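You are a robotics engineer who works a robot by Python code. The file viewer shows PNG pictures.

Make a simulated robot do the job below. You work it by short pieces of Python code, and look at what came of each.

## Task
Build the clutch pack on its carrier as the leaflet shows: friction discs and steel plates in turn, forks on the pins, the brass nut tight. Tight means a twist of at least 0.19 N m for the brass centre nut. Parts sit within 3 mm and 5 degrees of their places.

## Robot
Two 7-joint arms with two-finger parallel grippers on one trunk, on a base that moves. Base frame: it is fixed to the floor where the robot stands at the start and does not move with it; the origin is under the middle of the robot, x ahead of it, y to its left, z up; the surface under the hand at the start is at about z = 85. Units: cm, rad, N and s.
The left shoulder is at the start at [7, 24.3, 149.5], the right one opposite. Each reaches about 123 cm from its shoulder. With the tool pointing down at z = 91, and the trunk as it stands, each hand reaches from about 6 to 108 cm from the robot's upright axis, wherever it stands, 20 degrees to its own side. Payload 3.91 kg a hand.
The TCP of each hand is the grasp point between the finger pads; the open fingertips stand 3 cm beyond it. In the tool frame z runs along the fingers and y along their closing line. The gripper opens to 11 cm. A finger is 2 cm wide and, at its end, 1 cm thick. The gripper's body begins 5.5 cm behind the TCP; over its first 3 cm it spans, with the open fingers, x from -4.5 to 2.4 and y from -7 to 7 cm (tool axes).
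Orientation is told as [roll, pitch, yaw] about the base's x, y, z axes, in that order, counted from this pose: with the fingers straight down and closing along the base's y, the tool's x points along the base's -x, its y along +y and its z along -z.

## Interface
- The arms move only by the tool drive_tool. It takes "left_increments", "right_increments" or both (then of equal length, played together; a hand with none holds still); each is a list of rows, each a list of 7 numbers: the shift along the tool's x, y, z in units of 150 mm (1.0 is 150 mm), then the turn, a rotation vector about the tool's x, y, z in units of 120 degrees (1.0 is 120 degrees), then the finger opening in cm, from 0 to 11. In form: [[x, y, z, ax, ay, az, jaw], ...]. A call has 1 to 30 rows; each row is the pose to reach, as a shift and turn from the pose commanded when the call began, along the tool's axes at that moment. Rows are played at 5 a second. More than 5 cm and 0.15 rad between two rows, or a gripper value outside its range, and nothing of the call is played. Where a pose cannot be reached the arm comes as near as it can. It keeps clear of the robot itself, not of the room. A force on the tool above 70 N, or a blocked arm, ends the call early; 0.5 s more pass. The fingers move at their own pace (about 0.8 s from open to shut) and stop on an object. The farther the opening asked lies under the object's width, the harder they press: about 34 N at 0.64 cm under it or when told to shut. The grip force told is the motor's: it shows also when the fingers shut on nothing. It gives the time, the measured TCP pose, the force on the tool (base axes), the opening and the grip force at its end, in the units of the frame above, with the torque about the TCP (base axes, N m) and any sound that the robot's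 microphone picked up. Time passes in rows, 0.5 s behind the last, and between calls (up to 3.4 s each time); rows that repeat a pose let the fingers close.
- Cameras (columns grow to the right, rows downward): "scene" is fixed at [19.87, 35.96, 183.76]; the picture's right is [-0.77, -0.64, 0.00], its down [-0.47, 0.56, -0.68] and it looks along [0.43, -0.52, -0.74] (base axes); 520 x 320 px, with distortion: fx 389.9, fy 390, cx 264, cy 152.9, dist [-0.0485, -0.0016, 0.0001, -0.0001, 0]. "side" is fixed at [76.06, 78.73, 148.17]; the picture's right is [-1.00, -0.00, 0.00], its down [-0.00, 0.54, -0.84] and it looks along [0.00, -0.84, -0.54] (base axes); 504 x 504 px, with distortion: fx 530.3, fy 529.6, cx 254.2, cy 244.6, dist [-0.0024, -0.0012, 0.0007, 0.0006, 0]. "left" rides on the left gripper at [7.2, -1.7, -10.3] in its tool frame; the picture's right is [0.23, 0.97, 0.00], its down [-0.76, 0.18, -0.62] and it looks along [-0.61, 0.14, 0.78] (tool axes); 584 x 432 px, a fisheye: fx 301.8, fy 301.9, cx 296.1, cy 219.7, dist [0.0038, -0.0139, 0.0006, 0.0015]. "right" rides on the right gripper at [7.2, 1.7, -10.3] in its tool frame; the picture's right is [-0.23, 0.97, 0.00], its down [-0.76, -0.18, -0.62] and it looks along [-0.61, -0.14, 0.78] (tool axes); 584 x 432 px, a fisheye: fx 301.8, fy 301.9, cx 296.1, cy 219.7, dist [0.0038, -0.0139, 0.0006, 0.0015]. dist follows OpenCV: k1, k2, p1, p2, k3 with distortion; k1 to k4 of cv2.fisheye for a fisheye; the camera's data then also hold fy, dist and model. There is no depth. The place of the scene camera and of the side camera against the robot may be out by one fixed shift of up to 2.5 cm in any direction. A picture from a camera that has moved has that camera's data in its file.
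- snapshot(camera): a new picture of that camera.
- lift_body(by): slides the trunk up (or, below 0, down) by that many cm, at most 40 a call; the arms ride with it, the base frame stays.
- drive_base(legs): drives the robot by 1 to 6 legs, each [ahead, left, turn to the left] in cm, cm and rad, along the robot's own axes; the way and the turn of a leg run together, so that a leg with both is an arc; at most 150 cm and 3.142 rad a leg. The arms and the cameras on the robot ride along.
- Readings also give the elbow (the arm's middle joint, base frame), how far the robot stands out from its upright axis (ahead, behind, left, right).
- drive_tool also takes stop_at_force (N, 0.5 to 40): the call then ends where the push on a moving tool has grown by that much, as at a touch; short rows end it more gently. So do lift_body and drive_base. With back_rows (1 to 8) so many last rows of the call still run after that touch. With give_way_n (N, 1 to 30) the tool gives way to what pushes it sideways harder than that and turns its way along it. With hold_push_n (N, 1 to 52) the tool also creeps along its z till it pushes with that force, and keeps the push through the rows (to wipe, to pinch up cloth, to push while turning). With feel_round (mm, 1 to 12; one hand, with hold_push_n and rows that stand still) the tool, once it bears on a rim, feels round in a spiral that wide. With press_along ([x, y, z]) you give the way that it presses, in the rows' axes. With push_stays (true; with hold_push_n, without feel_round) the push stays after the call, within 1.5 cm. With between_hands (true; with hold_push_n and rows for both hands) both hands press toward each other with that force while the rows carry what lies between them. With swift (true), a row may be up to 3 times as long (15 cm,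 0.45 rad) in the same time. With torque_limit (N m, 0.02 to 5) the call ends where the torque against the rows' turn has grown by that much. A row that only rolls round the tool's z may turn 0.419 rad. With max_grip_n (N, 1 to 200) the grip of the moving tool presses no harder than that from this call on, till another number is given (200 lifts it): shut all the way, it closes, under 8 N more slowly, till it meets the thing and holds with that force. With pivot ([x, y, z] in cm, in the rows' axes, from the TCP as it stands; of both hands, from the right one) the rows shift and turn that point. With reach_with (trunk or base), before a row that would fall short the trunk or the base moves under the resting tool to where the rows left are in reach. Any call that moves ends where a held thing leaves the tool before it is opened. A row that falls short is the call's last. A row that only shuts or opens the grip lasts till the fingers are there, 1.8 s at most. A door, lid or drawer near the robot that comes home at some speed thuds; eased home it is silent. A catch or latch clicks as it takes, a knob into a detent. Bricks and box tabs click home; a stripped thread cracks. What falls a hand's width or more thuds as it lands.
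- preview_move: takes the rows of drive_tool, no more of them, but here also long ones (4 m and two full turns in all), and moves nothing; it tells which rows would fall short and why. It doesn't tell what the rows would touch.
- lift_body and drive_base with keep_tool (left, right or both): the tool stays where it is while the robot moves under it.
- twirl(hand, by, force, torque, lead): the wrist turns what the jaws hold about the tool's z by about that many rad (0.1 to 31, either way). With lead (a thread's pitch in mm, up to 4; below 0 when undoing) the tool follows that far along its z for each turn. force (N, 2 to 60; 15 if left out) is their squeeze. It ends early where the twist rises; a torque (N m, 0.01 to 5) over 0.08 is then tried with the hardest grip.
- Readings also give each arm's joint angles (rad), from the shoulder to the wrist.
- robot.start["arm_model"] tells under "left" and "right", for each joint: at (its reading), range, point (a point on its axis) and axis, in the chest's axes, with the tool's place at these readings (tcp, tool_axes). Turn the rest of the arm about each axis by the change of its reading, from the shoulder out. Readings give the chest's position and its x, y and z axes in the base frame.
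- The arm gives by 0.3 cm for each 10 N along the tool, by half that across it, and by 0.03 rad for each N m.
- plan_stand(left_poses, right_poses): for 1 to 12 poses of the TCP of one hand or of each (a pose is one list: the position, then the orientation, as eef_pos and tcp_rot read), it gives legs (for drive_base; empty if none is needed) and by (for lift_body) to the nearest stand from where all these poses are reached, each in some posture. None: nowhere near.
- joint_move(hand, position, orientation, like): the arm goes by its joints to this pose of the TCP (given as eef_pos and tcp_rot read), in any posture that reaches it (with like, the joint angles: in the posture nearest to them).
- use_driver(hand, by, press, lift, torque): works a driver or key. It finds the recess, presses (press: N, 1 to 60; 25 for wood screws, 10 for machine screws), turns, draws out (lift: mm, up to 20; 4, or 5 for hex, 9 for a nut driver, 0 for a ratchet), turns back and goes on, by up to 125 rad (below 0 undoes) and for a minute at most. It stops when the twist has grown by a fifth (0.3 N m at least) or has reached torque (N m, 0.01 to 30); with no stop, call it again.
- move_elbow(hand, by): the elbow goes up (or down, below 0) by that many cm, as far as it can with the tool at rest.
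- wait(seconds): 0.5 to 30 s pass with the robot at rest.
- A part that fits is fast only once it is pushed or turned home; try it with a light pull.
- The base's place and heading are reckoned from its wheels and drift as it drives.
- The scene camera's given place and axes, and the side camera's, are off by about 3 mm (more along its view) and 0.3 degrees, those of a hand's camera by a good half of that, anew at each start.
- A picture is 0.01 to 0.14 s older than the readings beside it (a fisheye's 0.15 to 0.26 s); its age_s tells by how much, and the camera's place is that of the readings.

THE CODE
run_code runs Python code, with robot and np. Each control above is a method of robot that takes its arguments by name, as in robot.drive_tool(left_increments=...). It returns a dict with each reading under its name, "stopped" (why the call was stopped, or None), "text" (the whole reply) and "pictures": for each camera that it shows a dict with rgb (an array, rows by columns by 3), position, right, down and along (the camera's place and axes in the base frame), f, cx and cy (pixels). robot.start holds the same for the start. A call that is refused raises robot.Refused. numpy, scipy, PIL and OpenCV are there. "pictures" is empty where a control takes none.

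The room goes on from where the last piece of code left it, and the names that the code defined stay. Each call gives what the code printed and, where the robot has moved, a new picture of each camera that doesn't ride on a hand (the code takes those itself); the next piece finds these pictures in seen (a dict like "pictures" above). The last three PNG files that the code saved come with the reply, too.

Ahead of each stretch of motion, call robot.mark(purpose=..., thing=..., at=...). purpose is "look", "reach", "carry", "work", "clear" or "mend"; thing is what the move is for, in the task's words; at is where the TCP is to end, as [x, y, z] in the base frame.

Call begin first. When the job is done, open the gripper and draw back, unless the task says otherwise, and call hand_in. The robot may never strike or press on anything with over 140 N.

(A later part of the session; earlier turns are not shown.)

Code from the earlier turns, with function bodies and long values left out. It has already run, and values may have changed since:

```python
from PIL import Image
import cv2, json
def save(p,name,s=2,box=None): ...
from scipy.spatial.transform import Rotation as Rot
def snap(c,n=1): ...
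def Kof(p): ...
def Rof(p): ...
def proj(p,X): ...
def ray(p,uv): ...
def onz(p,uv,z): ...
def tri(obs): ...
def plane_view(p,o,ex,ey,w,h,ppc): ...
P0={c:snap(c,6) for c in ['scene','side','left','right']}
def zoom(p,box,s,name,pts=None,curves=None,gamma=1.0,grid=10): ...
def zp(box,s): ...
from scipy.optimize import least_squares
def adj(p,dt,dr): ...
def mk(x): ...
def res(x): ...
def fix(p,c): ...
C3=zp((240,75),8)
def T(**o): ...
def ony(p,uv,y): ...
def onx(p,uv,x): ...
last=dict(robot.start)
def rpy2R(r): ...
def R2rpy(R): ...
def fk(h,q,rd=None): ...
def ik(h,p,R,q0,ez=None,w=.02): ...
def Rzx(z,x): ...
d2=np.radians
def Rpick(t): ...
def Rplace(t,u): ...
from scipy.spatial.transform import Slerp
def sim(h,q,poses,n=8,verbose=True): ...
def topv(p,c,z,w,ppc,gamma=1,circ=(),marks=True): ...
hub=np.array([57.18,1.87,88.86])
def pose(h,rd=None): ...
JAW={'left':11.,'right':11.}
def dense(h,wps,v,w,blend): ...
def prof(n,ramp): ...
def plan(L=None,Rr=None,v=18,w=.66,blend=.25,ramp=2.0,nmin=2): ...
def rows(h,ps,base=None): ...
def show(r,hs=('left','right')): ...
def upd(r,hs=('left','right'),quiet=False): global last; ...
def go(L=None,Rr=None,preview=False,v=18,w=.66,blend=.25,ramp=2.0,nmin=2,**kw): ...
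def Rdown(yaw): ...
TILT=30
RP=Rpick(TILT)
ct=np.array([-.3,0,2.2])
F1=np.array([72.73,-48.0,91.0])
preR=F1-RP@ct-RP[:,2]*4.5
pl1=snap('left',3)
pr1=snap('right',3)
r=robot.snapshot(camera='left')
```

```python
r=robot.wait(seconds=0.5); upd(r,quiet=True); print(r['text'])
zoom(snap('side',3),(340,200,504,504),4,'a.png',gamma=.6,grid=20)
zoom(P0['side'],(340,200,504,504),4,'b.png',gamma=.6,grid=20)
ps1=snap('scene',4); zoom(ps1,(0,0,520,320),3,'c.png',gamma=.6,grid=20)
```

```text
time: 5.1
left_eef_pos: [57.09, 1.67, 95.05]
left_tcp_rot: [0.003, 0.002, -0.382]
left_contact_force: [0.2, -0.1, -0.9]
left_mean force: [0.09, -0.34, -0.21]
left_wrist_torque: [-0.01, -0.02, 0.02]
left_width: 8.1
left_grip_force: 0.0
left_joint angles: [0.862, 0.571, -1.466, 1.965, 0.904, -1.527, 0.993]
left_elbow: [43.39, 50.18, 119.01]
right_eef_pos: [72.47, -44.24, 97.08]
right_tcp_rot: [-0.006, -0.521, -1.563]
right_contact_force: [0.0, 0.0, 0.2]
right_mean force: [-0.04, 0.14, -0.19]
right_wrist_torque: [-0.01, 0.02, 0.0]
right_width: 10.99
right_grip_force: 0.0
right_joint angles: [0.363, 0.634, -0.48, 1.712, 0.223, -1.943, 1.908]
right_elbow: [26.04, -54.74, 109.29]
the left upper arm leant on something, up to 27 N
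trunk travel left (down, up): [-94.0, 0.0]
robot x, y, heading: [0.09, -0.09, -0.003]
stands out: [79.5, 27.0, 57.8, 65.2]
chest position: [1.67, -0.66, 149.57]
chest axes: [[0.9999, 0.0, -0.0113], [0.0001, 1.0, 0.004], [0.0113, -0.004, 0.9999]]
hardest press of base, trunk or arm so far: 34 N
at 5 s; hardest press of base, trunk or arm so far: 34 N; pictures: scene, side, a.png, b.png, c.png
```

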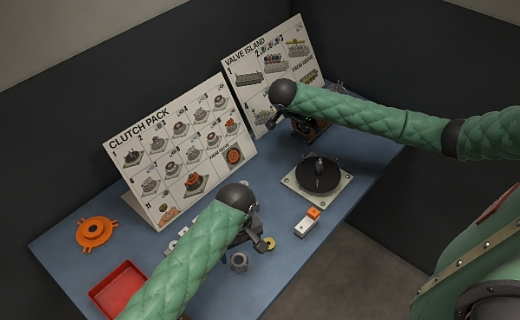

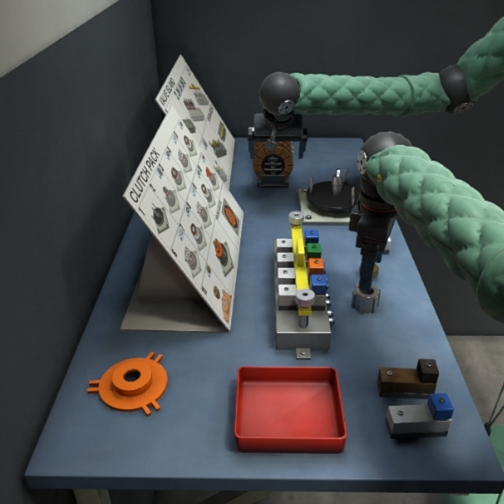

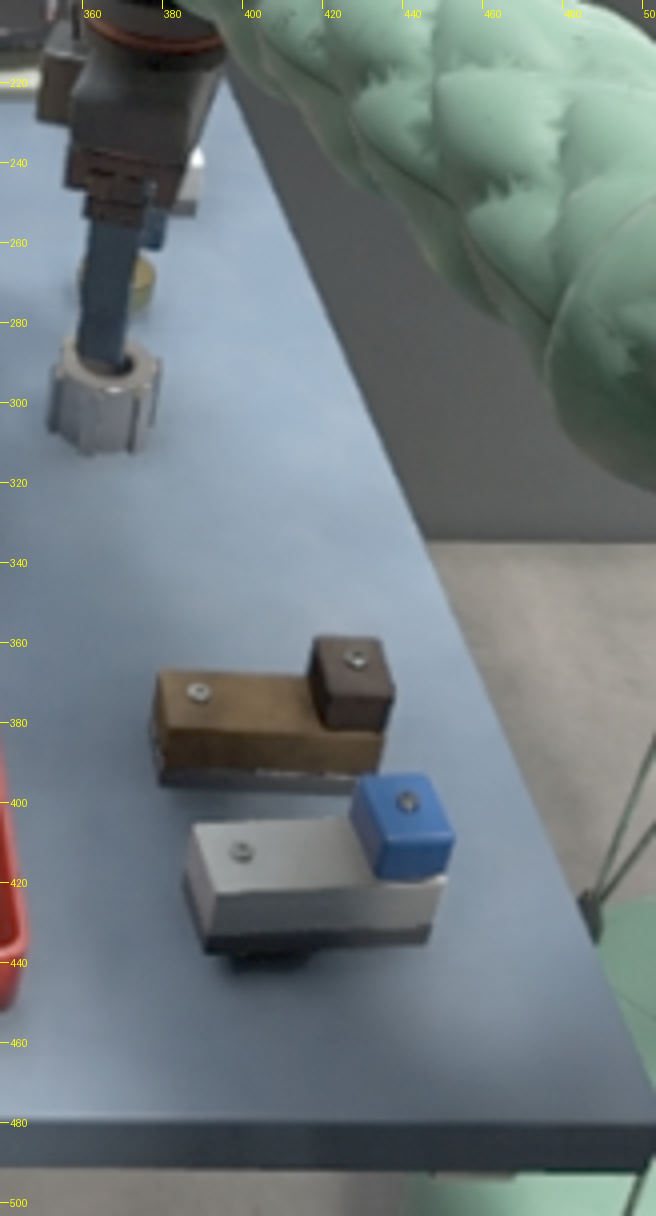

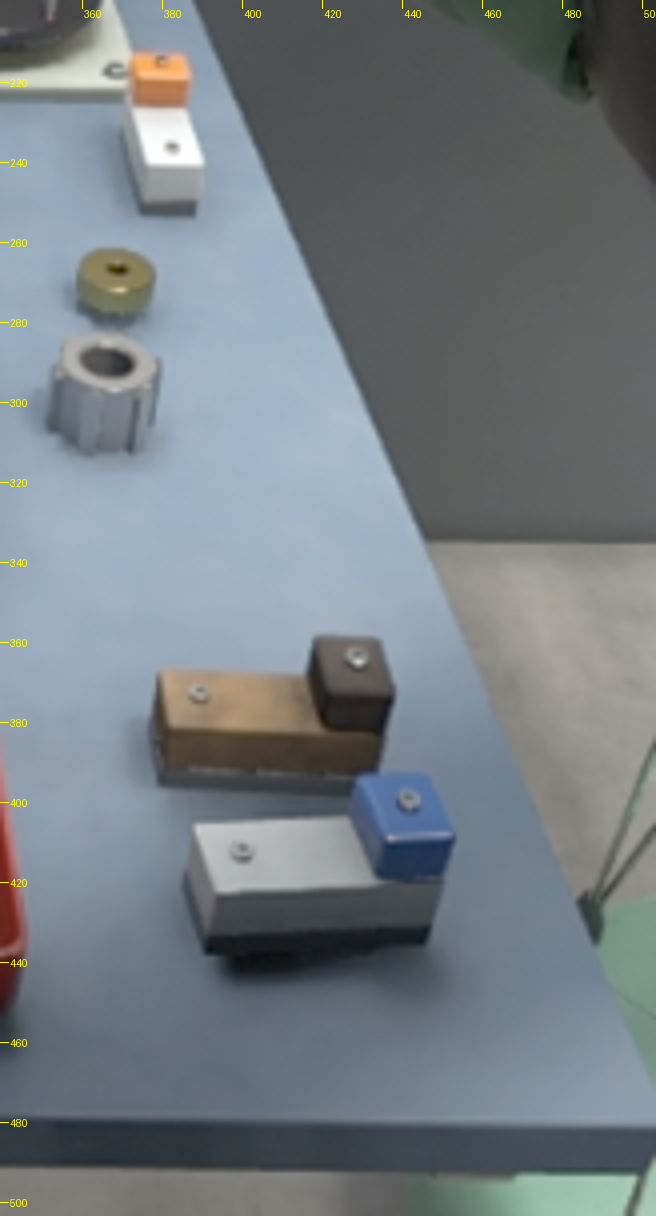

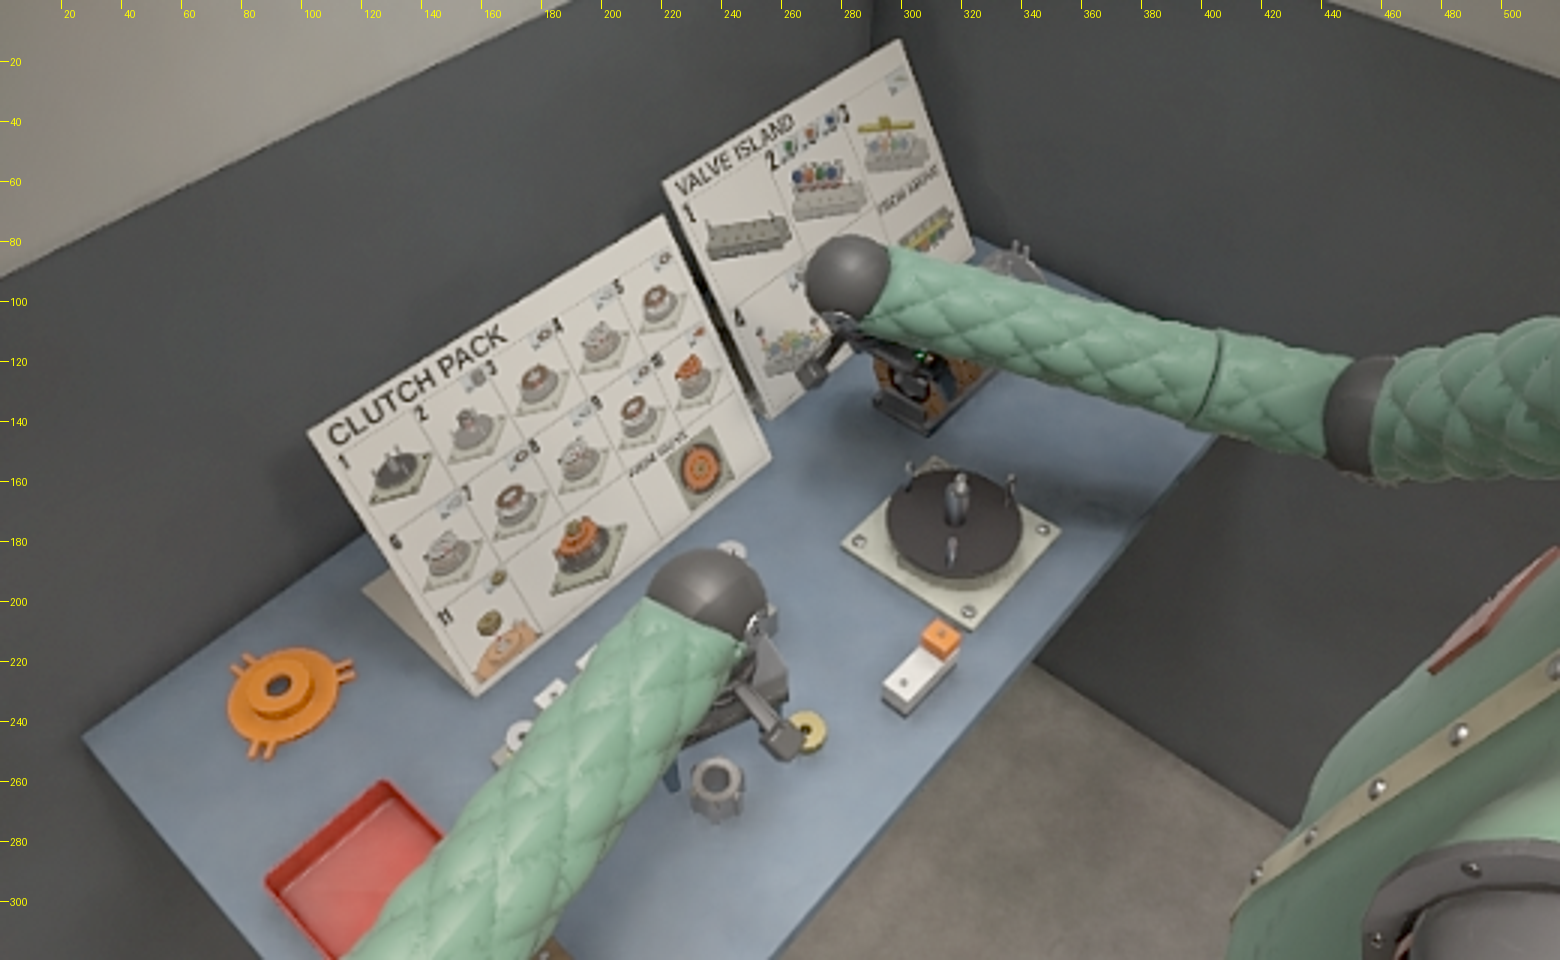

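```python
KN={'stopped','text','time','pictures','trunk travel left (down, up)','robot x, y, heading','stands out','chest position','chest axes'}
def show(r,hs=('left','right')):
    ex={k:v for k,v in r.items() if k not in KN and not k.startswith(('left_','right_','left joints','right joints'))}
    print('t',r['time'],'stopped:',r['stopped'],ex)
    for h in hs:
        print(' ',h,r[h+'_eef_pos'],r[h+'_tcp_rot'],'F',r[h+'_contact_force'],r.get(h+'_mean force',''),'T',r[h+'_wrist_torque'],'w',r[h+'_width'],r[h+'_grip_force'],'\n     q',r[h+'_joint angles'],'elb',r[h+'_elbow'])
robot.mark(purpose='mend',thing='left upper arm off what it touches',at=[57.1,1.7,95.05])
r=upd(robot.move_elbow(hand='left',by=16)); print(r['chest position'],r['chest axes'])
r=upd(robot.wait(seconds=0.5)); print(r['chest position'],r['chest axes'])
```

```text
t 6.3 stopped: stopped (left hand): the arm was blocked (upper arm on something outside); the commanded pose is now the measured one {'left hand out of reach, approached as far as the arm can': 'row 1', 'the left upper arm leant on something, up to 40 N': '', 'hardest press of base, trunk or arm so far': '34 N', 'stops so far': 1, 'stopped (left hand)': 'the arm was blocked (upper arm on something outside); the commanded pose is now the measured one'}
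  left [57.39, 1.07, 95.12] [0.003, 0.0, -0.382] F [0.9, 0.2, 0.7]  T [-0.01, 0.02, -0.01] w 8.1 0.1 
     q [0.871, 0.555, -1.471, 1.95, 0.911, -1.527, 0.995] elb [43.72, 49.68, 119.08]
  right [72.43, -44.07, 97.2] [-0.004, -0.524, -1.567] F [-0.5, -0.5, 0.2]  T [-0.01, 0.01, 0.0] w 10.99 0.0 
     q [0.365, 0.634, -0.482, 1.709, 0.223, -1.941, 1.906] elb [26.27, -55.15, 108.89]
[1.33, -0.45, 149.5] [[1.0, 0.0005, -0.0092], [-0.0004, 1.0, 0.0028], [0.0092, -0.0028, 1.0]]
t 6.9 stopped: None {'the left upper arm leant on something, up to 15 N': '', 'hardest press of base, trunk or arm so far': '34 N', 'stops so far': 1}
  left [57.54, 0.87, 95.05] [0.003, 0.002, -0.382] F [-0.3, -0.2, -1.1] [0.07, -0.01, -0.36] T [0.0, 0.02, 0.01] w 8.1 0.1 
     q [0.871, 0.552, -1.47, 1.946, 0.913, -1.529, 0.995] elb [44.06, 49.44, 118.53]
  right [72.47, -44.16, 97.11] [-0.005, -0.523, -1.564] F [-0.7, 0.1, 0.2] [-0.19, -0.16, -0.11] T [-0.02, 0.01, -0.01] w 10.99 0.1 
     q [0.367, 0.634, -0.48, 1.705, 0.223, -1.939, 1.904] elb [25.96, -54.86, 109.08]
[1.32, -0.31, 149.41] [[1.0, 0.0, -0.0089], [0.0, 1.0, 0.0022], [0.0089, -0.0022, 1.0]]
at 7 s; hardest press of base, trunk or arm so far: 34 N; pictures: scene, side
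```

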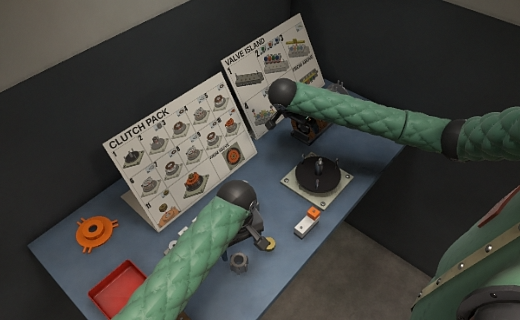

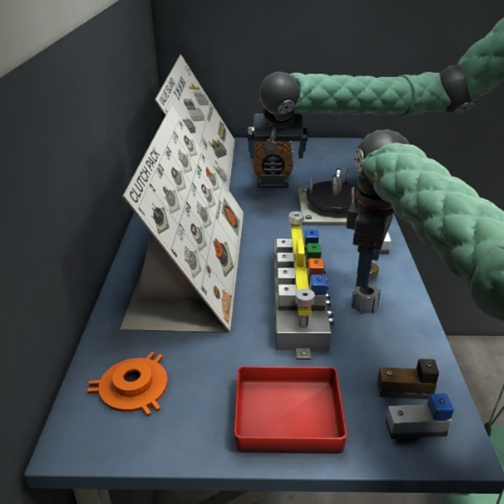

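```python
r=upd(robot.wait(seconds=0.5),['left'])
def fk2(h,q):
    return fk(h,q)
def pred(h,poses,q=None,n=8):
    off=fk(h,last[h+'_joint angles'])[0]-pose(h)[0]
    return sim(h,np.array(last[h+'_joint angles']) if q is None else q,[(np.array(p)+off,R) for p,R in poses],n)
print('first move predicted'); pred('left',[([57.18,1.87,95],Rdown(-22))],q=np.array(robot.start['left_joint angles']))
def Rtilt(yaw,t): return Rdown(yaw)@Rot.from_rotvec([0,d2(t),0]).as_matrix()
print(fk('left',last['left_joint angles'])[2][3])
for yaw,t in [(-22,0),(-22,10),(-22,15),(-22,20),(-82,0),(-82,10),(-82,20)]:
    R=Rtilt(yaw,t); print(yaw,t,R[:,2]); pred('left',[(np.array([57.18,1.87,87.6])-R[:,2]*1.8,R)])
print('others'); pred('left',[([58,-35.5,100],Rdown(-30)),([58,-35.5,93],Rdown(-30)),([70,-10,115],Rdown(-30)),([96,21,110],Rdown(0)),([96,21,89],Rdown(0)),([96,21,110],Rdown(0)),([70,0,115],Rdown(0)),([58,-35.5,96],Rdown(0)),([55,-7.5,100],Rdown(-30)),([55,-7.5,89],Rdown(-30))])
Image.fromarray(np.hstack([topv(pl1,hub,z,8,90,.8,(2.1,2.5)) for z in (88.86,88.5)])).save('a.png')
zoom(pr1,(225,70,400,230),8,'b.png',gamma=.45)
```

```text
t 7.4 stopped: None {'the left upper arm leant on something, up to 7 N': '', 'hardest press of base, trunk or arm so far': '34 N', 'stops so far': 1}
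  left [57.55, 0.86, 95.06] [0.003, 0.002, -0.382] F [-0.1, 0.6, -0.1] [-0.01, -0.13, -0.1] T [0.02, -0.03, -0.05] w 8.1 0.1 
     q [0.871, 0.552, -1.47, 1.946, 0.913, -1.529, 0.995] elb [44.06, 49.44, 118.53]
first move predicted
[56.257  2.34  95.541] [ 0.84   0.568 -1.438  1.958  0.904 -1.547  0.972] 0.0 [ 42.799  50.43  118.049] 0
[ 43.982  49.654 118.796]
-22 0 [ 0.  0. -1.]
[56.257  2.34  89.941] [ 0.825  0.554 -1.502  1.878  0.867 -1.455  0.96 ] 0.0 [ 42.424  49.756 117.09 ] 0
-22 10 [-0.161  0.065 -0.985]
[56.547  2.222 89.913] [ 0.844  0.512 -1.488  1.799  1.029 -1.553  0.91 ] 0.0 [ 43.829  47.728 117.135] 0
-22 15 [-0.24   0.097 -0.966]
[56.689  2.165 89.879] [ 0.851  0.49  -1.482  1.755  1.103 -1.604  0.888] 0.0 [ 44.442  46.641 117.076] 0
-22 20 [-0.317  0.128 -0.94 ]
[56.828  2.109 89.832] [ 0.857  0.468 -1.478  1.708  1.173 -1.656  0.867] 0.0 [ 44.999  45.512 116.971] 0
-82 0 [ 0.  0. -1.]
[56.257  2.34  89.941] [ 0.986  0.55  -1.698  1.878  0.948 -1.339  0.005] 0.0 [ 46.826  49.591 122.528] 0
-82 10 [-0.024  0.172 -0.985]
[56.301  2.03  89.913] [ 1.014  0.48  -1.731  1.833  0.975 -1.502  0.038] 0.0 [ 48.893  46.162 122.683] 0
-82 20 [-0.048  0.339 -0.94 ]
[56.343  1.73  89.832] [ 1.036  0.408 -1.766  1.774  1.009 -1.654  0.063] 0.0 [ 50.62   42.568 122.768] 0
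others
[ 57.077 -35.03  100.541] [ 0.959 -0.113 -1.49   1.435  0.946 -1.624  0.982] 0.0 [ 50.837  14.637 119.066] 0
[ 57.077 -35.03   93.541] [ 0.906 -0.121 -1.537  1.344  0.902 -1.533  0.943] 0.0 [ 49.023  14.199 116.74 ] 0
[ 69.077  -9.53  115.541] [ 1.115  0.315 -1.307  1.754  1.159 -1.749  0.82 ] 0.0 [ 54.614  37.822 127.154] 0
[ 95.077  21.47  110.541] [ 1.148  0.503 -1.193  1.191  1.168 -1.58   0.615] 0.0 [ 52.329  47.504 130.549] 0
[95.077 21.47  89.541] [ 1.004  0.375 -1.246  0.888  1.097 -1.318  0.487] 0.0 [ 51.203  40.985 122.701] 0
[ 95.077  21.47  110.541] [ 1.148  0.503 -1.193  1.191  1.169 -1.58   0.615] 0.0 [ 52.331  47.507 130.558] 0
[ 69.077   0.47  115.541] [ 1.051  0.478 -1.224  1.861  1.15  -1.776  1.258] 0.0 [ 50.731  46.231 125.864] 0
[ 57.077 -35.03   96.541] [ 0.89  -0.12  -1.472  1.385  0.872 -1.605  1.458] 0.0 [ 48.635  14.308 116.215] 0
[ 54.077  -7.03  100.541] [ 0.965  0.413 -1.529  1.964  0.981 -1.593  1.009] 0.0 [ 49.069  42.769 120.514] 0
[54.077 -7.03  89.541] [ 0.879  0.395 -1.599  1.818  0.875 -1.457  0.951] 0.0 [ 46.502  41.798 116.572] 0
at 7 s; hardest press of base, trunk or arm so far: 34 N; pictures: scene, side, a.png, b.png
```

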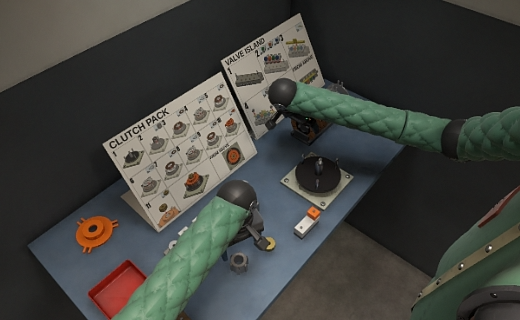

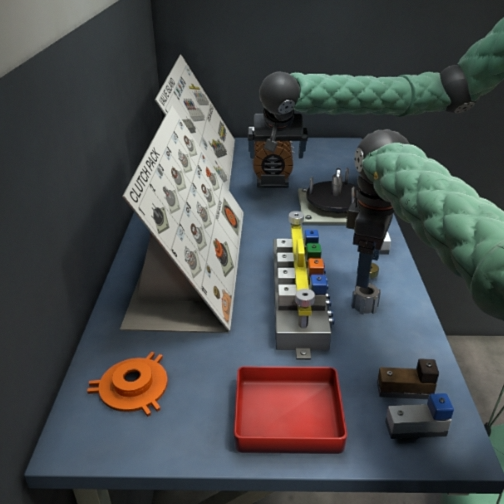

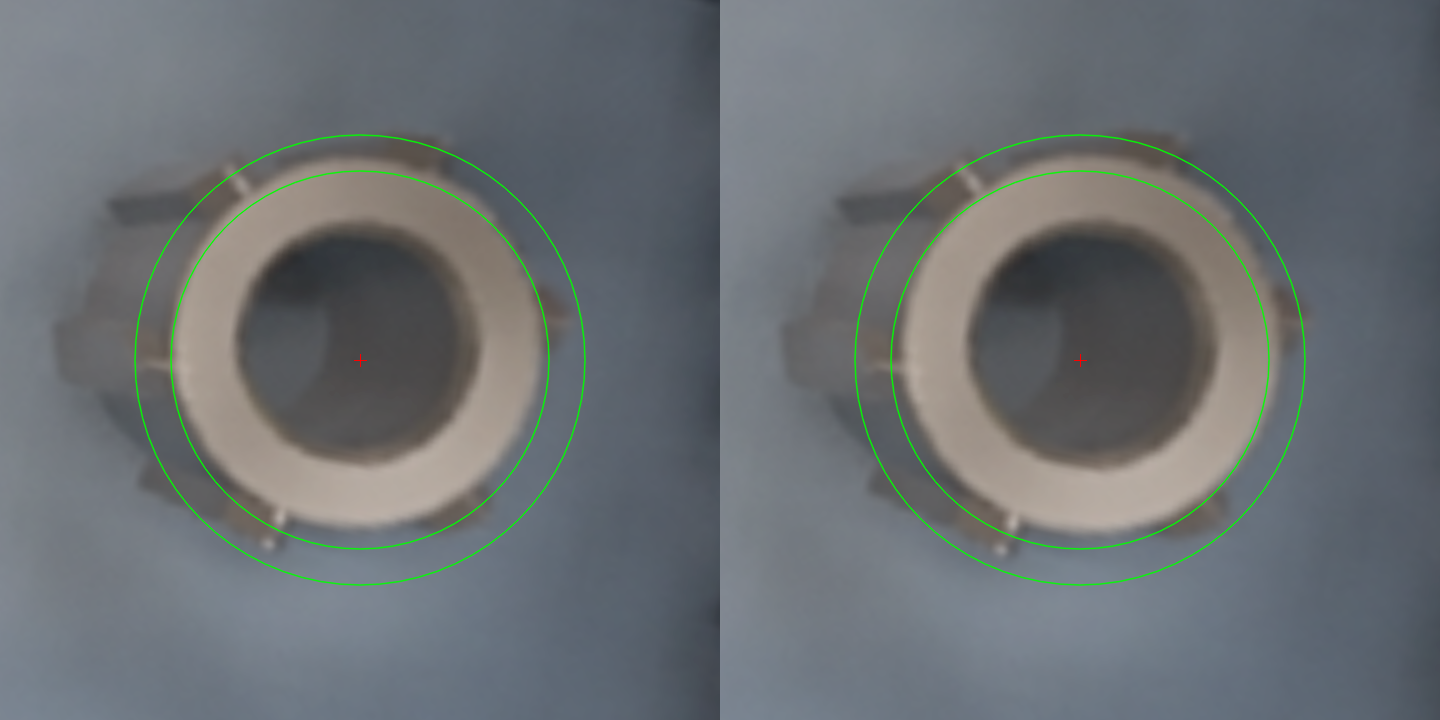

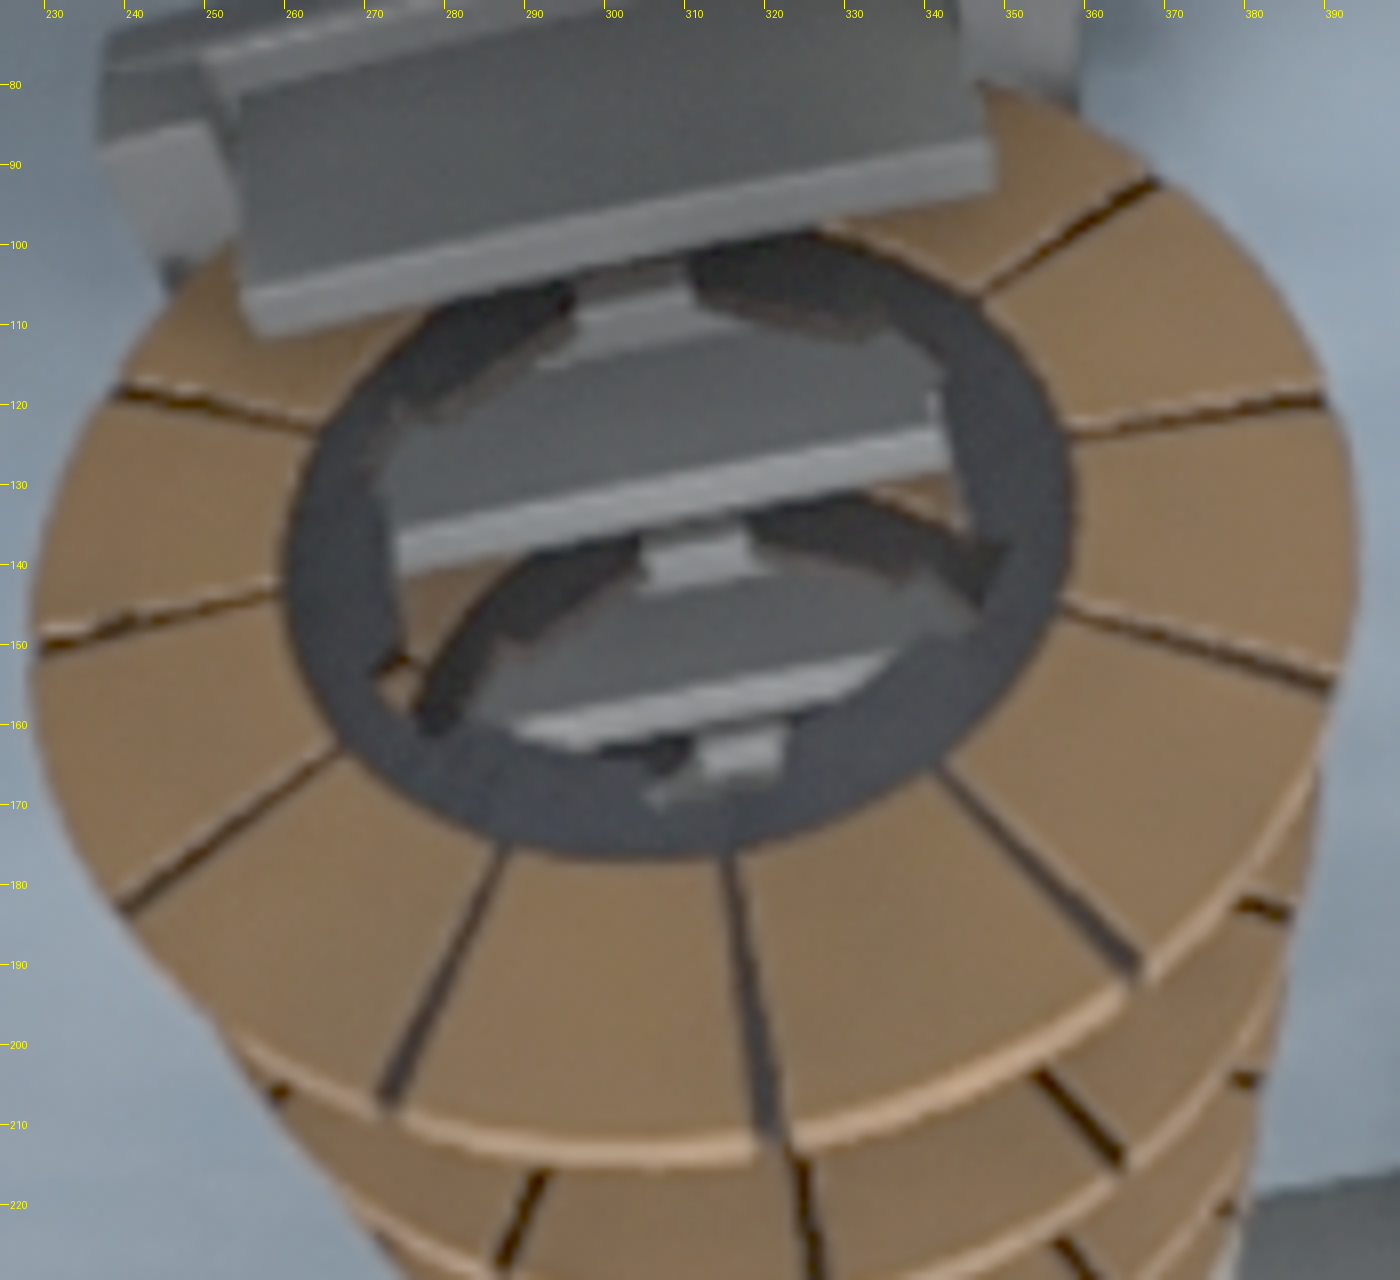

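```python
hub=np.array([57.16,2.03,88.86]); RH=Rtilt(-23.4,15)
gH=np.array([hub[0],hub[1],87.6])-RH[:,2]*1.8
robot.mark(purpose='reach',thing='hub',at=list(gH))
r=go(L=[([57.8,1.5,93],Rtilt(-23,13),7.4),(gH,RH,7)],v=8,w=.4)
pl2=snap('left',3); save(pl2,'a.png')
print(tri([(pl1,proj(pl1,[57.16,2.07,88.86])),(pl2,proj(pl2,[57.16,2.07,88.86]))]))
Image.fromarray(np.hstack([topv(p,hub,88.86,8,90,.8,(2.05,2.5)) for p in (pl1,pl2)])).save('b.png')
```

```text
t 10.1 stopped: None {'the left upper arm leant on something, up to 6 N': '', 'hardest press of base, trunk or arm so far': '34 N', 'stops so far': 1}
  left [57.4, 2.21, 89.37] [-0.004, 0.257, -0.405] F [-0.1, -0.1, 0.5]  T [0.02, 0.0, -0.01] w 7.12 0.0 
     q [0.848, 0.497, -1.478, 1.765, 1.091, -1.6, 0.869] elb [44.29, 46.57, 116.98]
(array([57.16,  2.07, 88.86]), [array([ 0., -0.]), array([-0.,  0.])])
at 10 s; hardest press of base, trunk or arm so far: 34 N; pictures: scene, side, a.png, b.png
```

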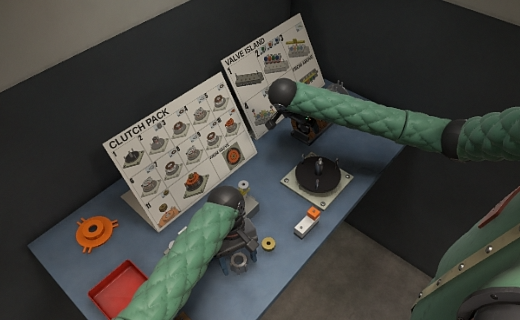

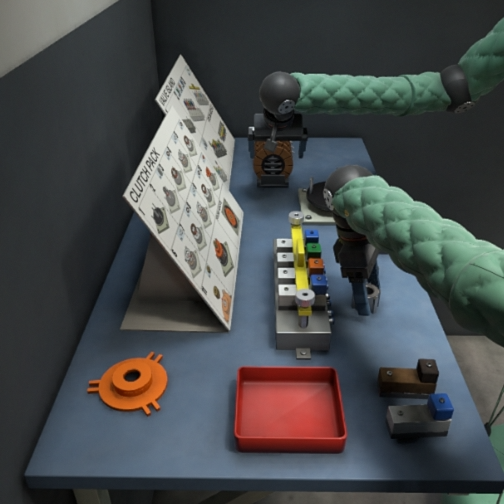

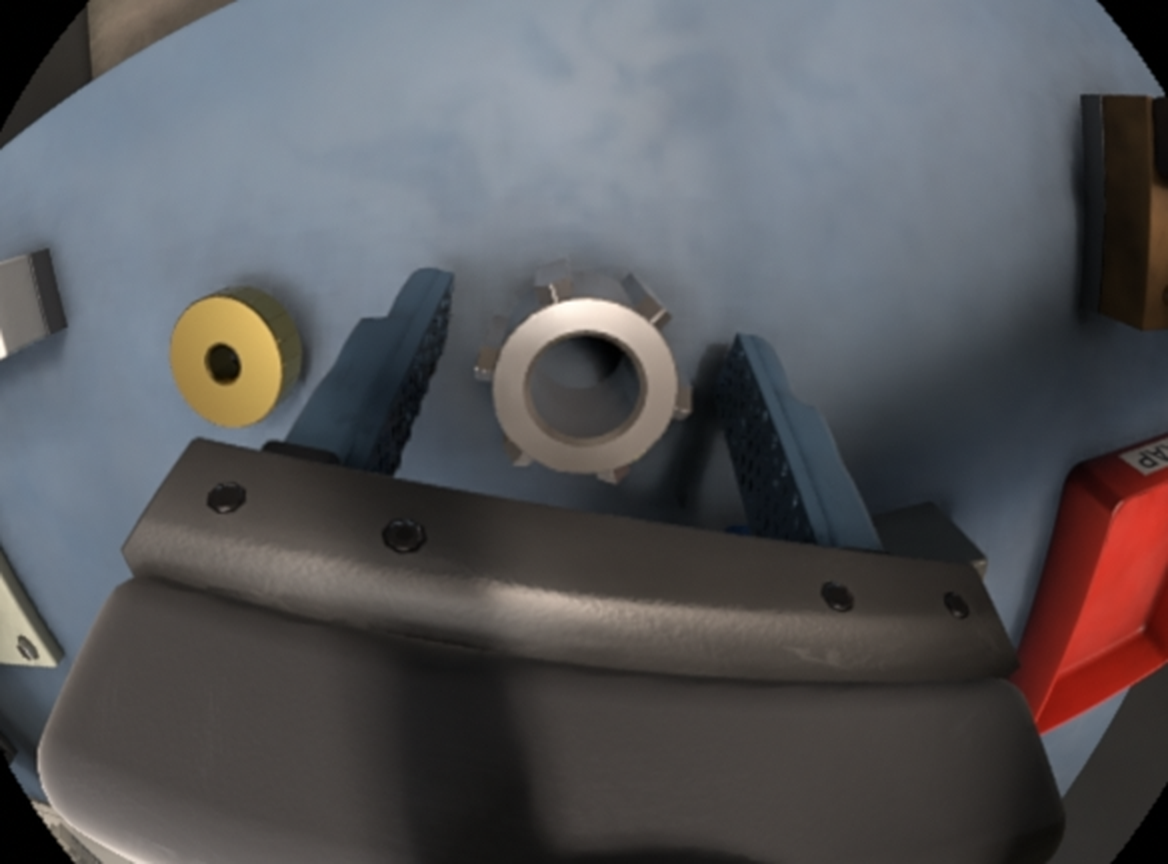

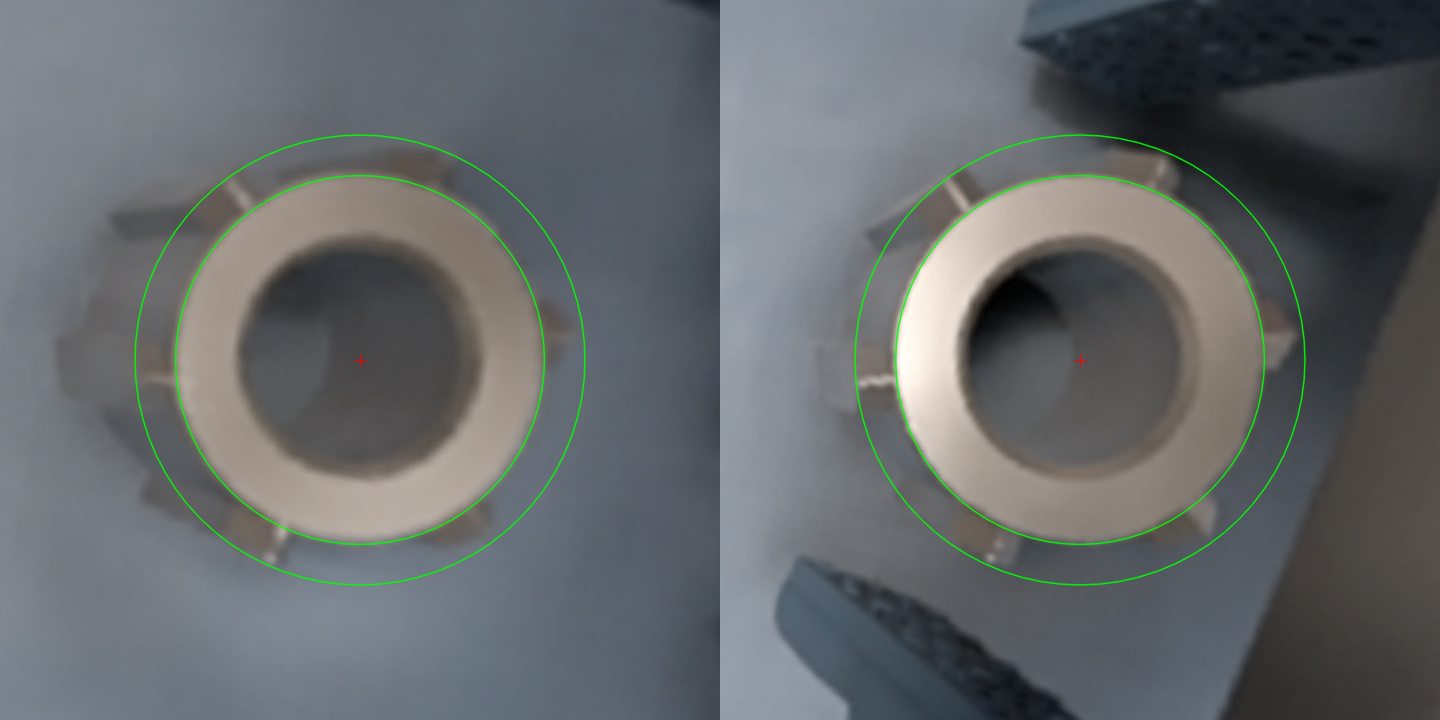

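```python
def jaw(h,j,n=1,p=None,R=None,**kw):
    p0,Ra=pose(h)
    ps=[(p0 if p is None else np.array(p,float),Ra if R is None else R,j)]*n
    r=robot.drive_tool(**{h+'_increments':rows(h,ps)},**kw); JAW[h]=j; return upd(r,[h])
r=jaw('left',0,n=5,p=gH,max_grip_n=30)
pl3=snap('left',3)
Image.fromarray(np.hstack([topv(p,hub,88.86,8,90,.8,(2.05,2.5)) for p in (pl2,pl3)])).save('b.png')
# carrier from the right camera on its way in
car=np.array([57.95,-35.55,89.2])
Image.fromarray(np.hstack([topv(p,car,89.2,18,40,.6,(1.1,6.1,7.1)) for p in (P0['right'],pr1)])).save('a.png')
```

```text
t 11.3 stopped: None {'hardest press of base, trunk or arm so far': '34 N', 'stops so far': 1}
  left [57.57, 1.83, 89.48] [-0.003, 0.261, -0.404] F [-2.4, 0.8, 2.2] [-0.39, 0.5, 0.46] T [-0.02, 0.0, 0.01] w 4.97 31.1 
     q [0.85, 0.489, -1.478, 1.756, 1.093, -1.604, 0.866] elb [44.55, 46.65, 117.07]
at 11 s; hardest press of base, trunk or arm so far: 34 N; pictures: scene, side, b.png, a.png
```

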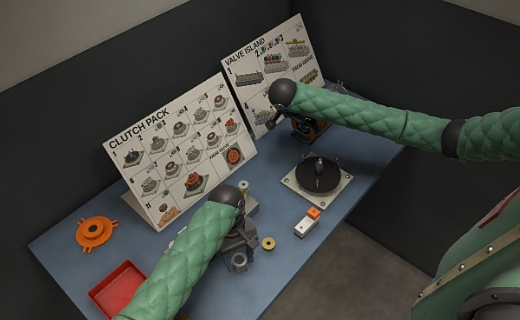

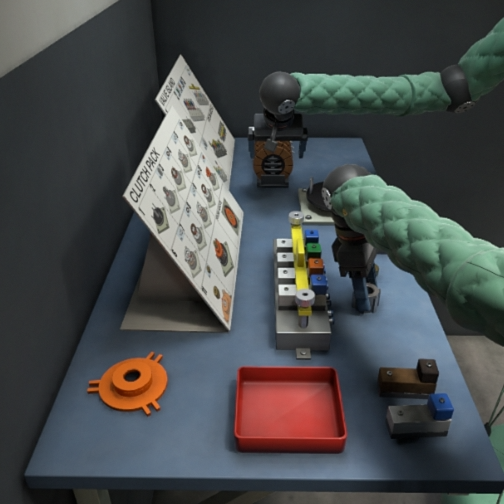

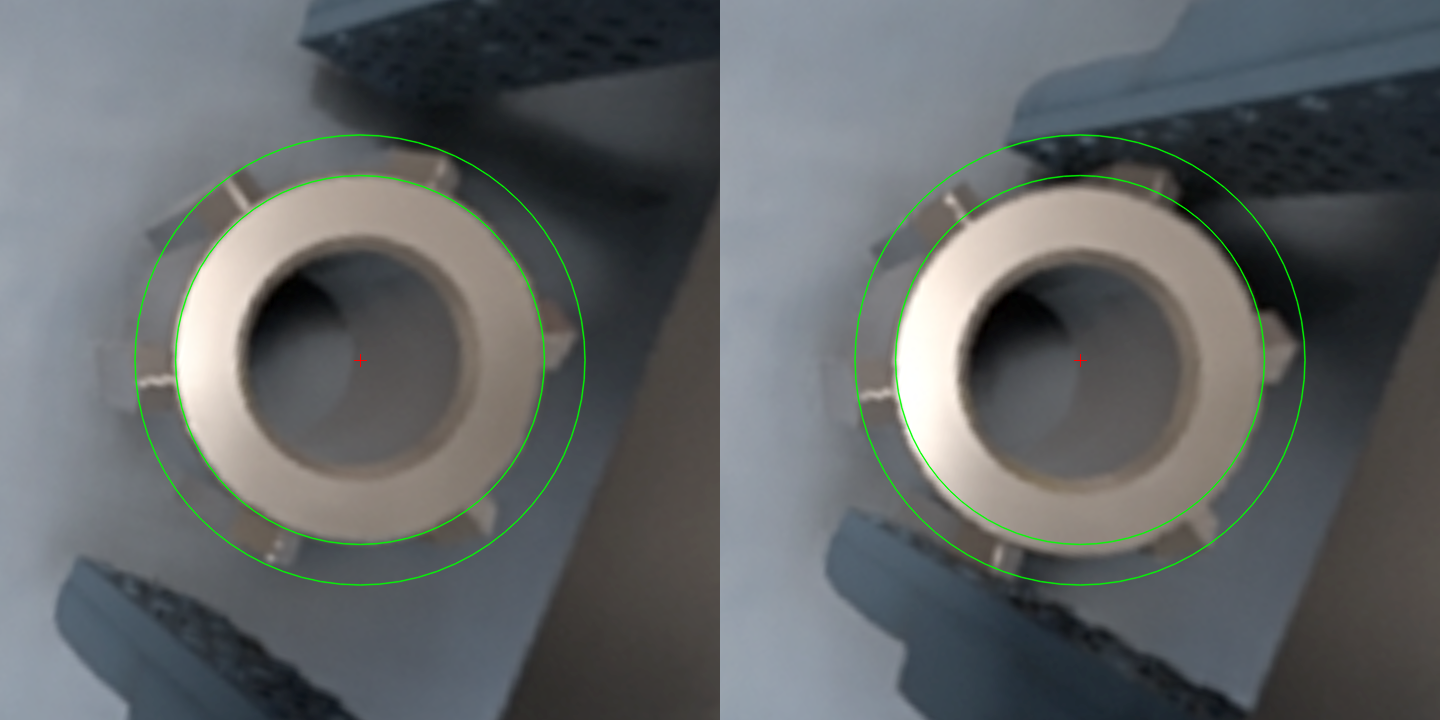

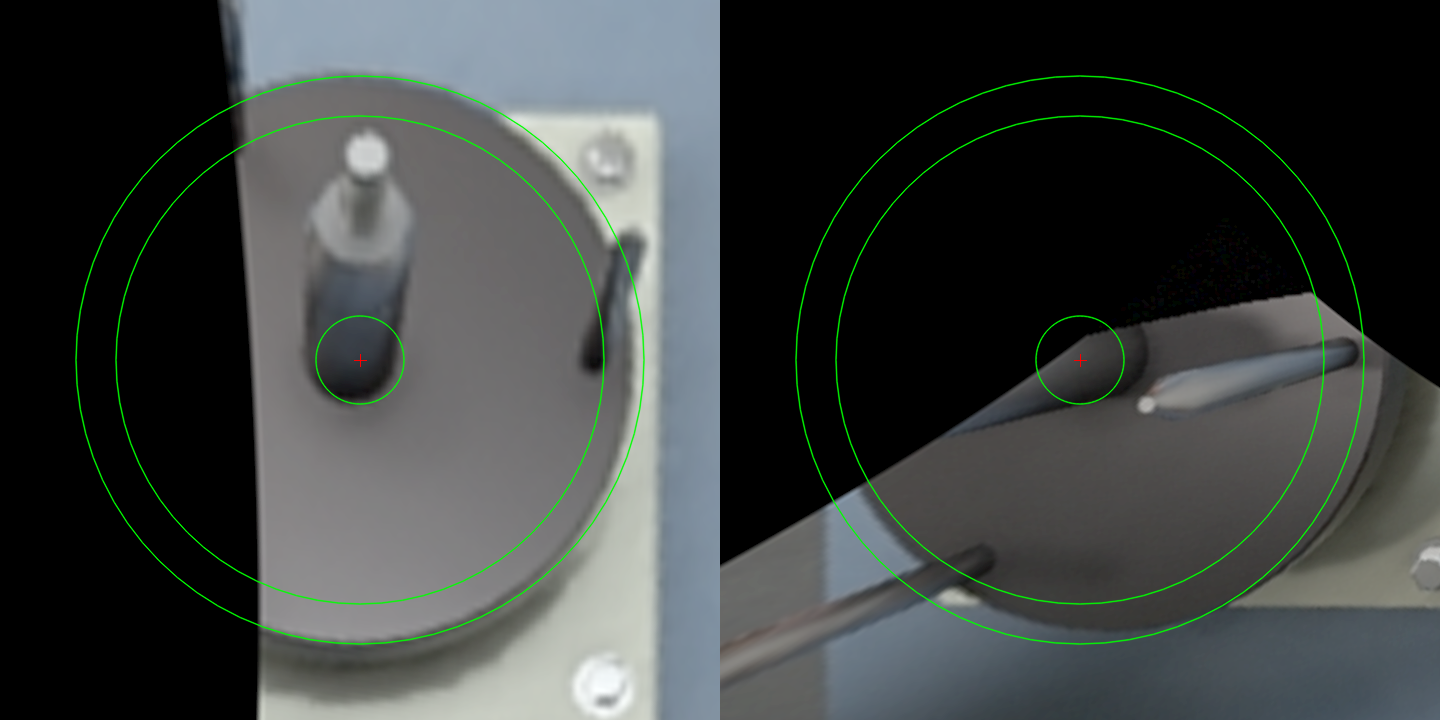

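```python
def facev(p,c,ex,ey,w,ppc,gamma=1,circ=(),spokes=()):
    ex=np.array(ex,float);ey=np.array(ey,float)
    a=plane_view(p,np.array(c)-ex*w/2+ey*w/2,ex,-ey,w,w,ppc)
    if gamma!=1: a=(255*(a/255.)**gamma).astype(np.uint8)
    a=np.ascontiguousarray(a); n=a.shape[0]; m=(n/2-.5)
    for r in circ: cv2.circle(a,(int(m*16),int(m*16)),int(r*ppc*16),(0,255,0),1,cv2.LINE_AA,4)
    for ang,r0,r1 in spokes:
        cs,sn=np.cos(d2(ang)),np.sin(d2(ang))
        cv2.line(a,(int((m+cs*r0*ppc)*16),int((m-sn*r0*ppc)*16)),(int((m+cs*r1*ppc)*16),int((m-sn*r1*ppc)*16)),(255,255,0),1,cv2.LINE_AA,4)
    cv2.drawMarker(a,(n//2,n//2),(255,0,0),cv2.MARKER_CROSS,12,1)
    return a
Z=zp((225,70),8)
inner={0:(1070,437),30:(1058,607),60:(935,764),90:(725,849),120:(508,846),150:(345,750),180:(283,594),210:(318,433),-30:(976,303)}
outer={0:(1325,400),30:(1333,688),60:(1138,972),90:(768,1137),120:(385,1103),150:(120,912),180:(40,648),210:(112,392),-30:(1160,181)}
def fitdisc(p,Rout):
    def f(x):
        R=Rot.from_rotvec(x[3:6]).as_matrix(); r=[]
        for D,rad in ((inner,x[6]),(outer,Rout)):
            for a,uv in D.items(): r+=list(proj(p,x[:3]+R@np.array([np.cos(d2(a)),0,np.sin(d2(a))])*rad)-Z(*uv))
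        return r
    s=least_squares(f,np.r_[F1,0,0,0,3]); return s.x,np.sqrt(np.mean(s.fun**2))
for Ro in (5.1,5.15,5.2): print(Ro,fitdisc(pr1,Ro))
for nm,uv in (('F2',(1277,395)),('F3',(1052,428)),('F4',(817,466))): print(nm,onz(P0['right'],C3(*uv),91+5.15*np.sin(d2(60))))
print(tri([(P0['right'],C3(1452,211)),(pr1,Z(120,912))]),tri([(P0['right'],C3(1500,361)),(pr1,Z(385,1110))]))
x=fitdisc(pr1,5.15)[0]
Image.fromarray(facev(pr1,x[:3],[1,0,0],[0,0,1],12,90,.45,(2.15,2.6,5.15))).save('a.png')
p0,Ra=pose('right'); pr2=snap('right',3)
zoom(pr2,(100,100,520,300),4,'b.png',gamma=.5,pts=[p0+Ra@np.array([a,b,c]) for a in (-1,1) for b in (-5.5,5.5) for c in (3,0)])
```

```text
5.1 (array([ 73.314, -47.341,  91.087,   0.002,  -0.001,  -0.003,   3.04 ]), np.float64(0.40817079075030016))
5.15 (array([ 73.306, -47.483,  90.977,   0.002,  -0.001,  -0.003,   3.069]), np.float64(0.40817079075030266))
5.2 (array([ 73.297, -47.625,  90.866,   0.002,  -0.001,  -0.003,   3.099]), np.float64(0.4081707907503048))
F2 [ 70.088 -51.448  95.46 ]
F3 [ 70.046 -54.979  95.46 ]
F4 [ 69.994 -58.562  95.46 ]
(array([ 68.513, -47.723,  93.272]), [array([-0.5,  1.7]), array([-3.8, -0.6])]) (array([ 70.396, -47.759,  95.258]), [array([-0.4,  2. ]), array([-4.6, -0.9])])
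at 11 s; hardest press of base, trunk or arm so far: 34 N; pictures: a.png, b.png
```

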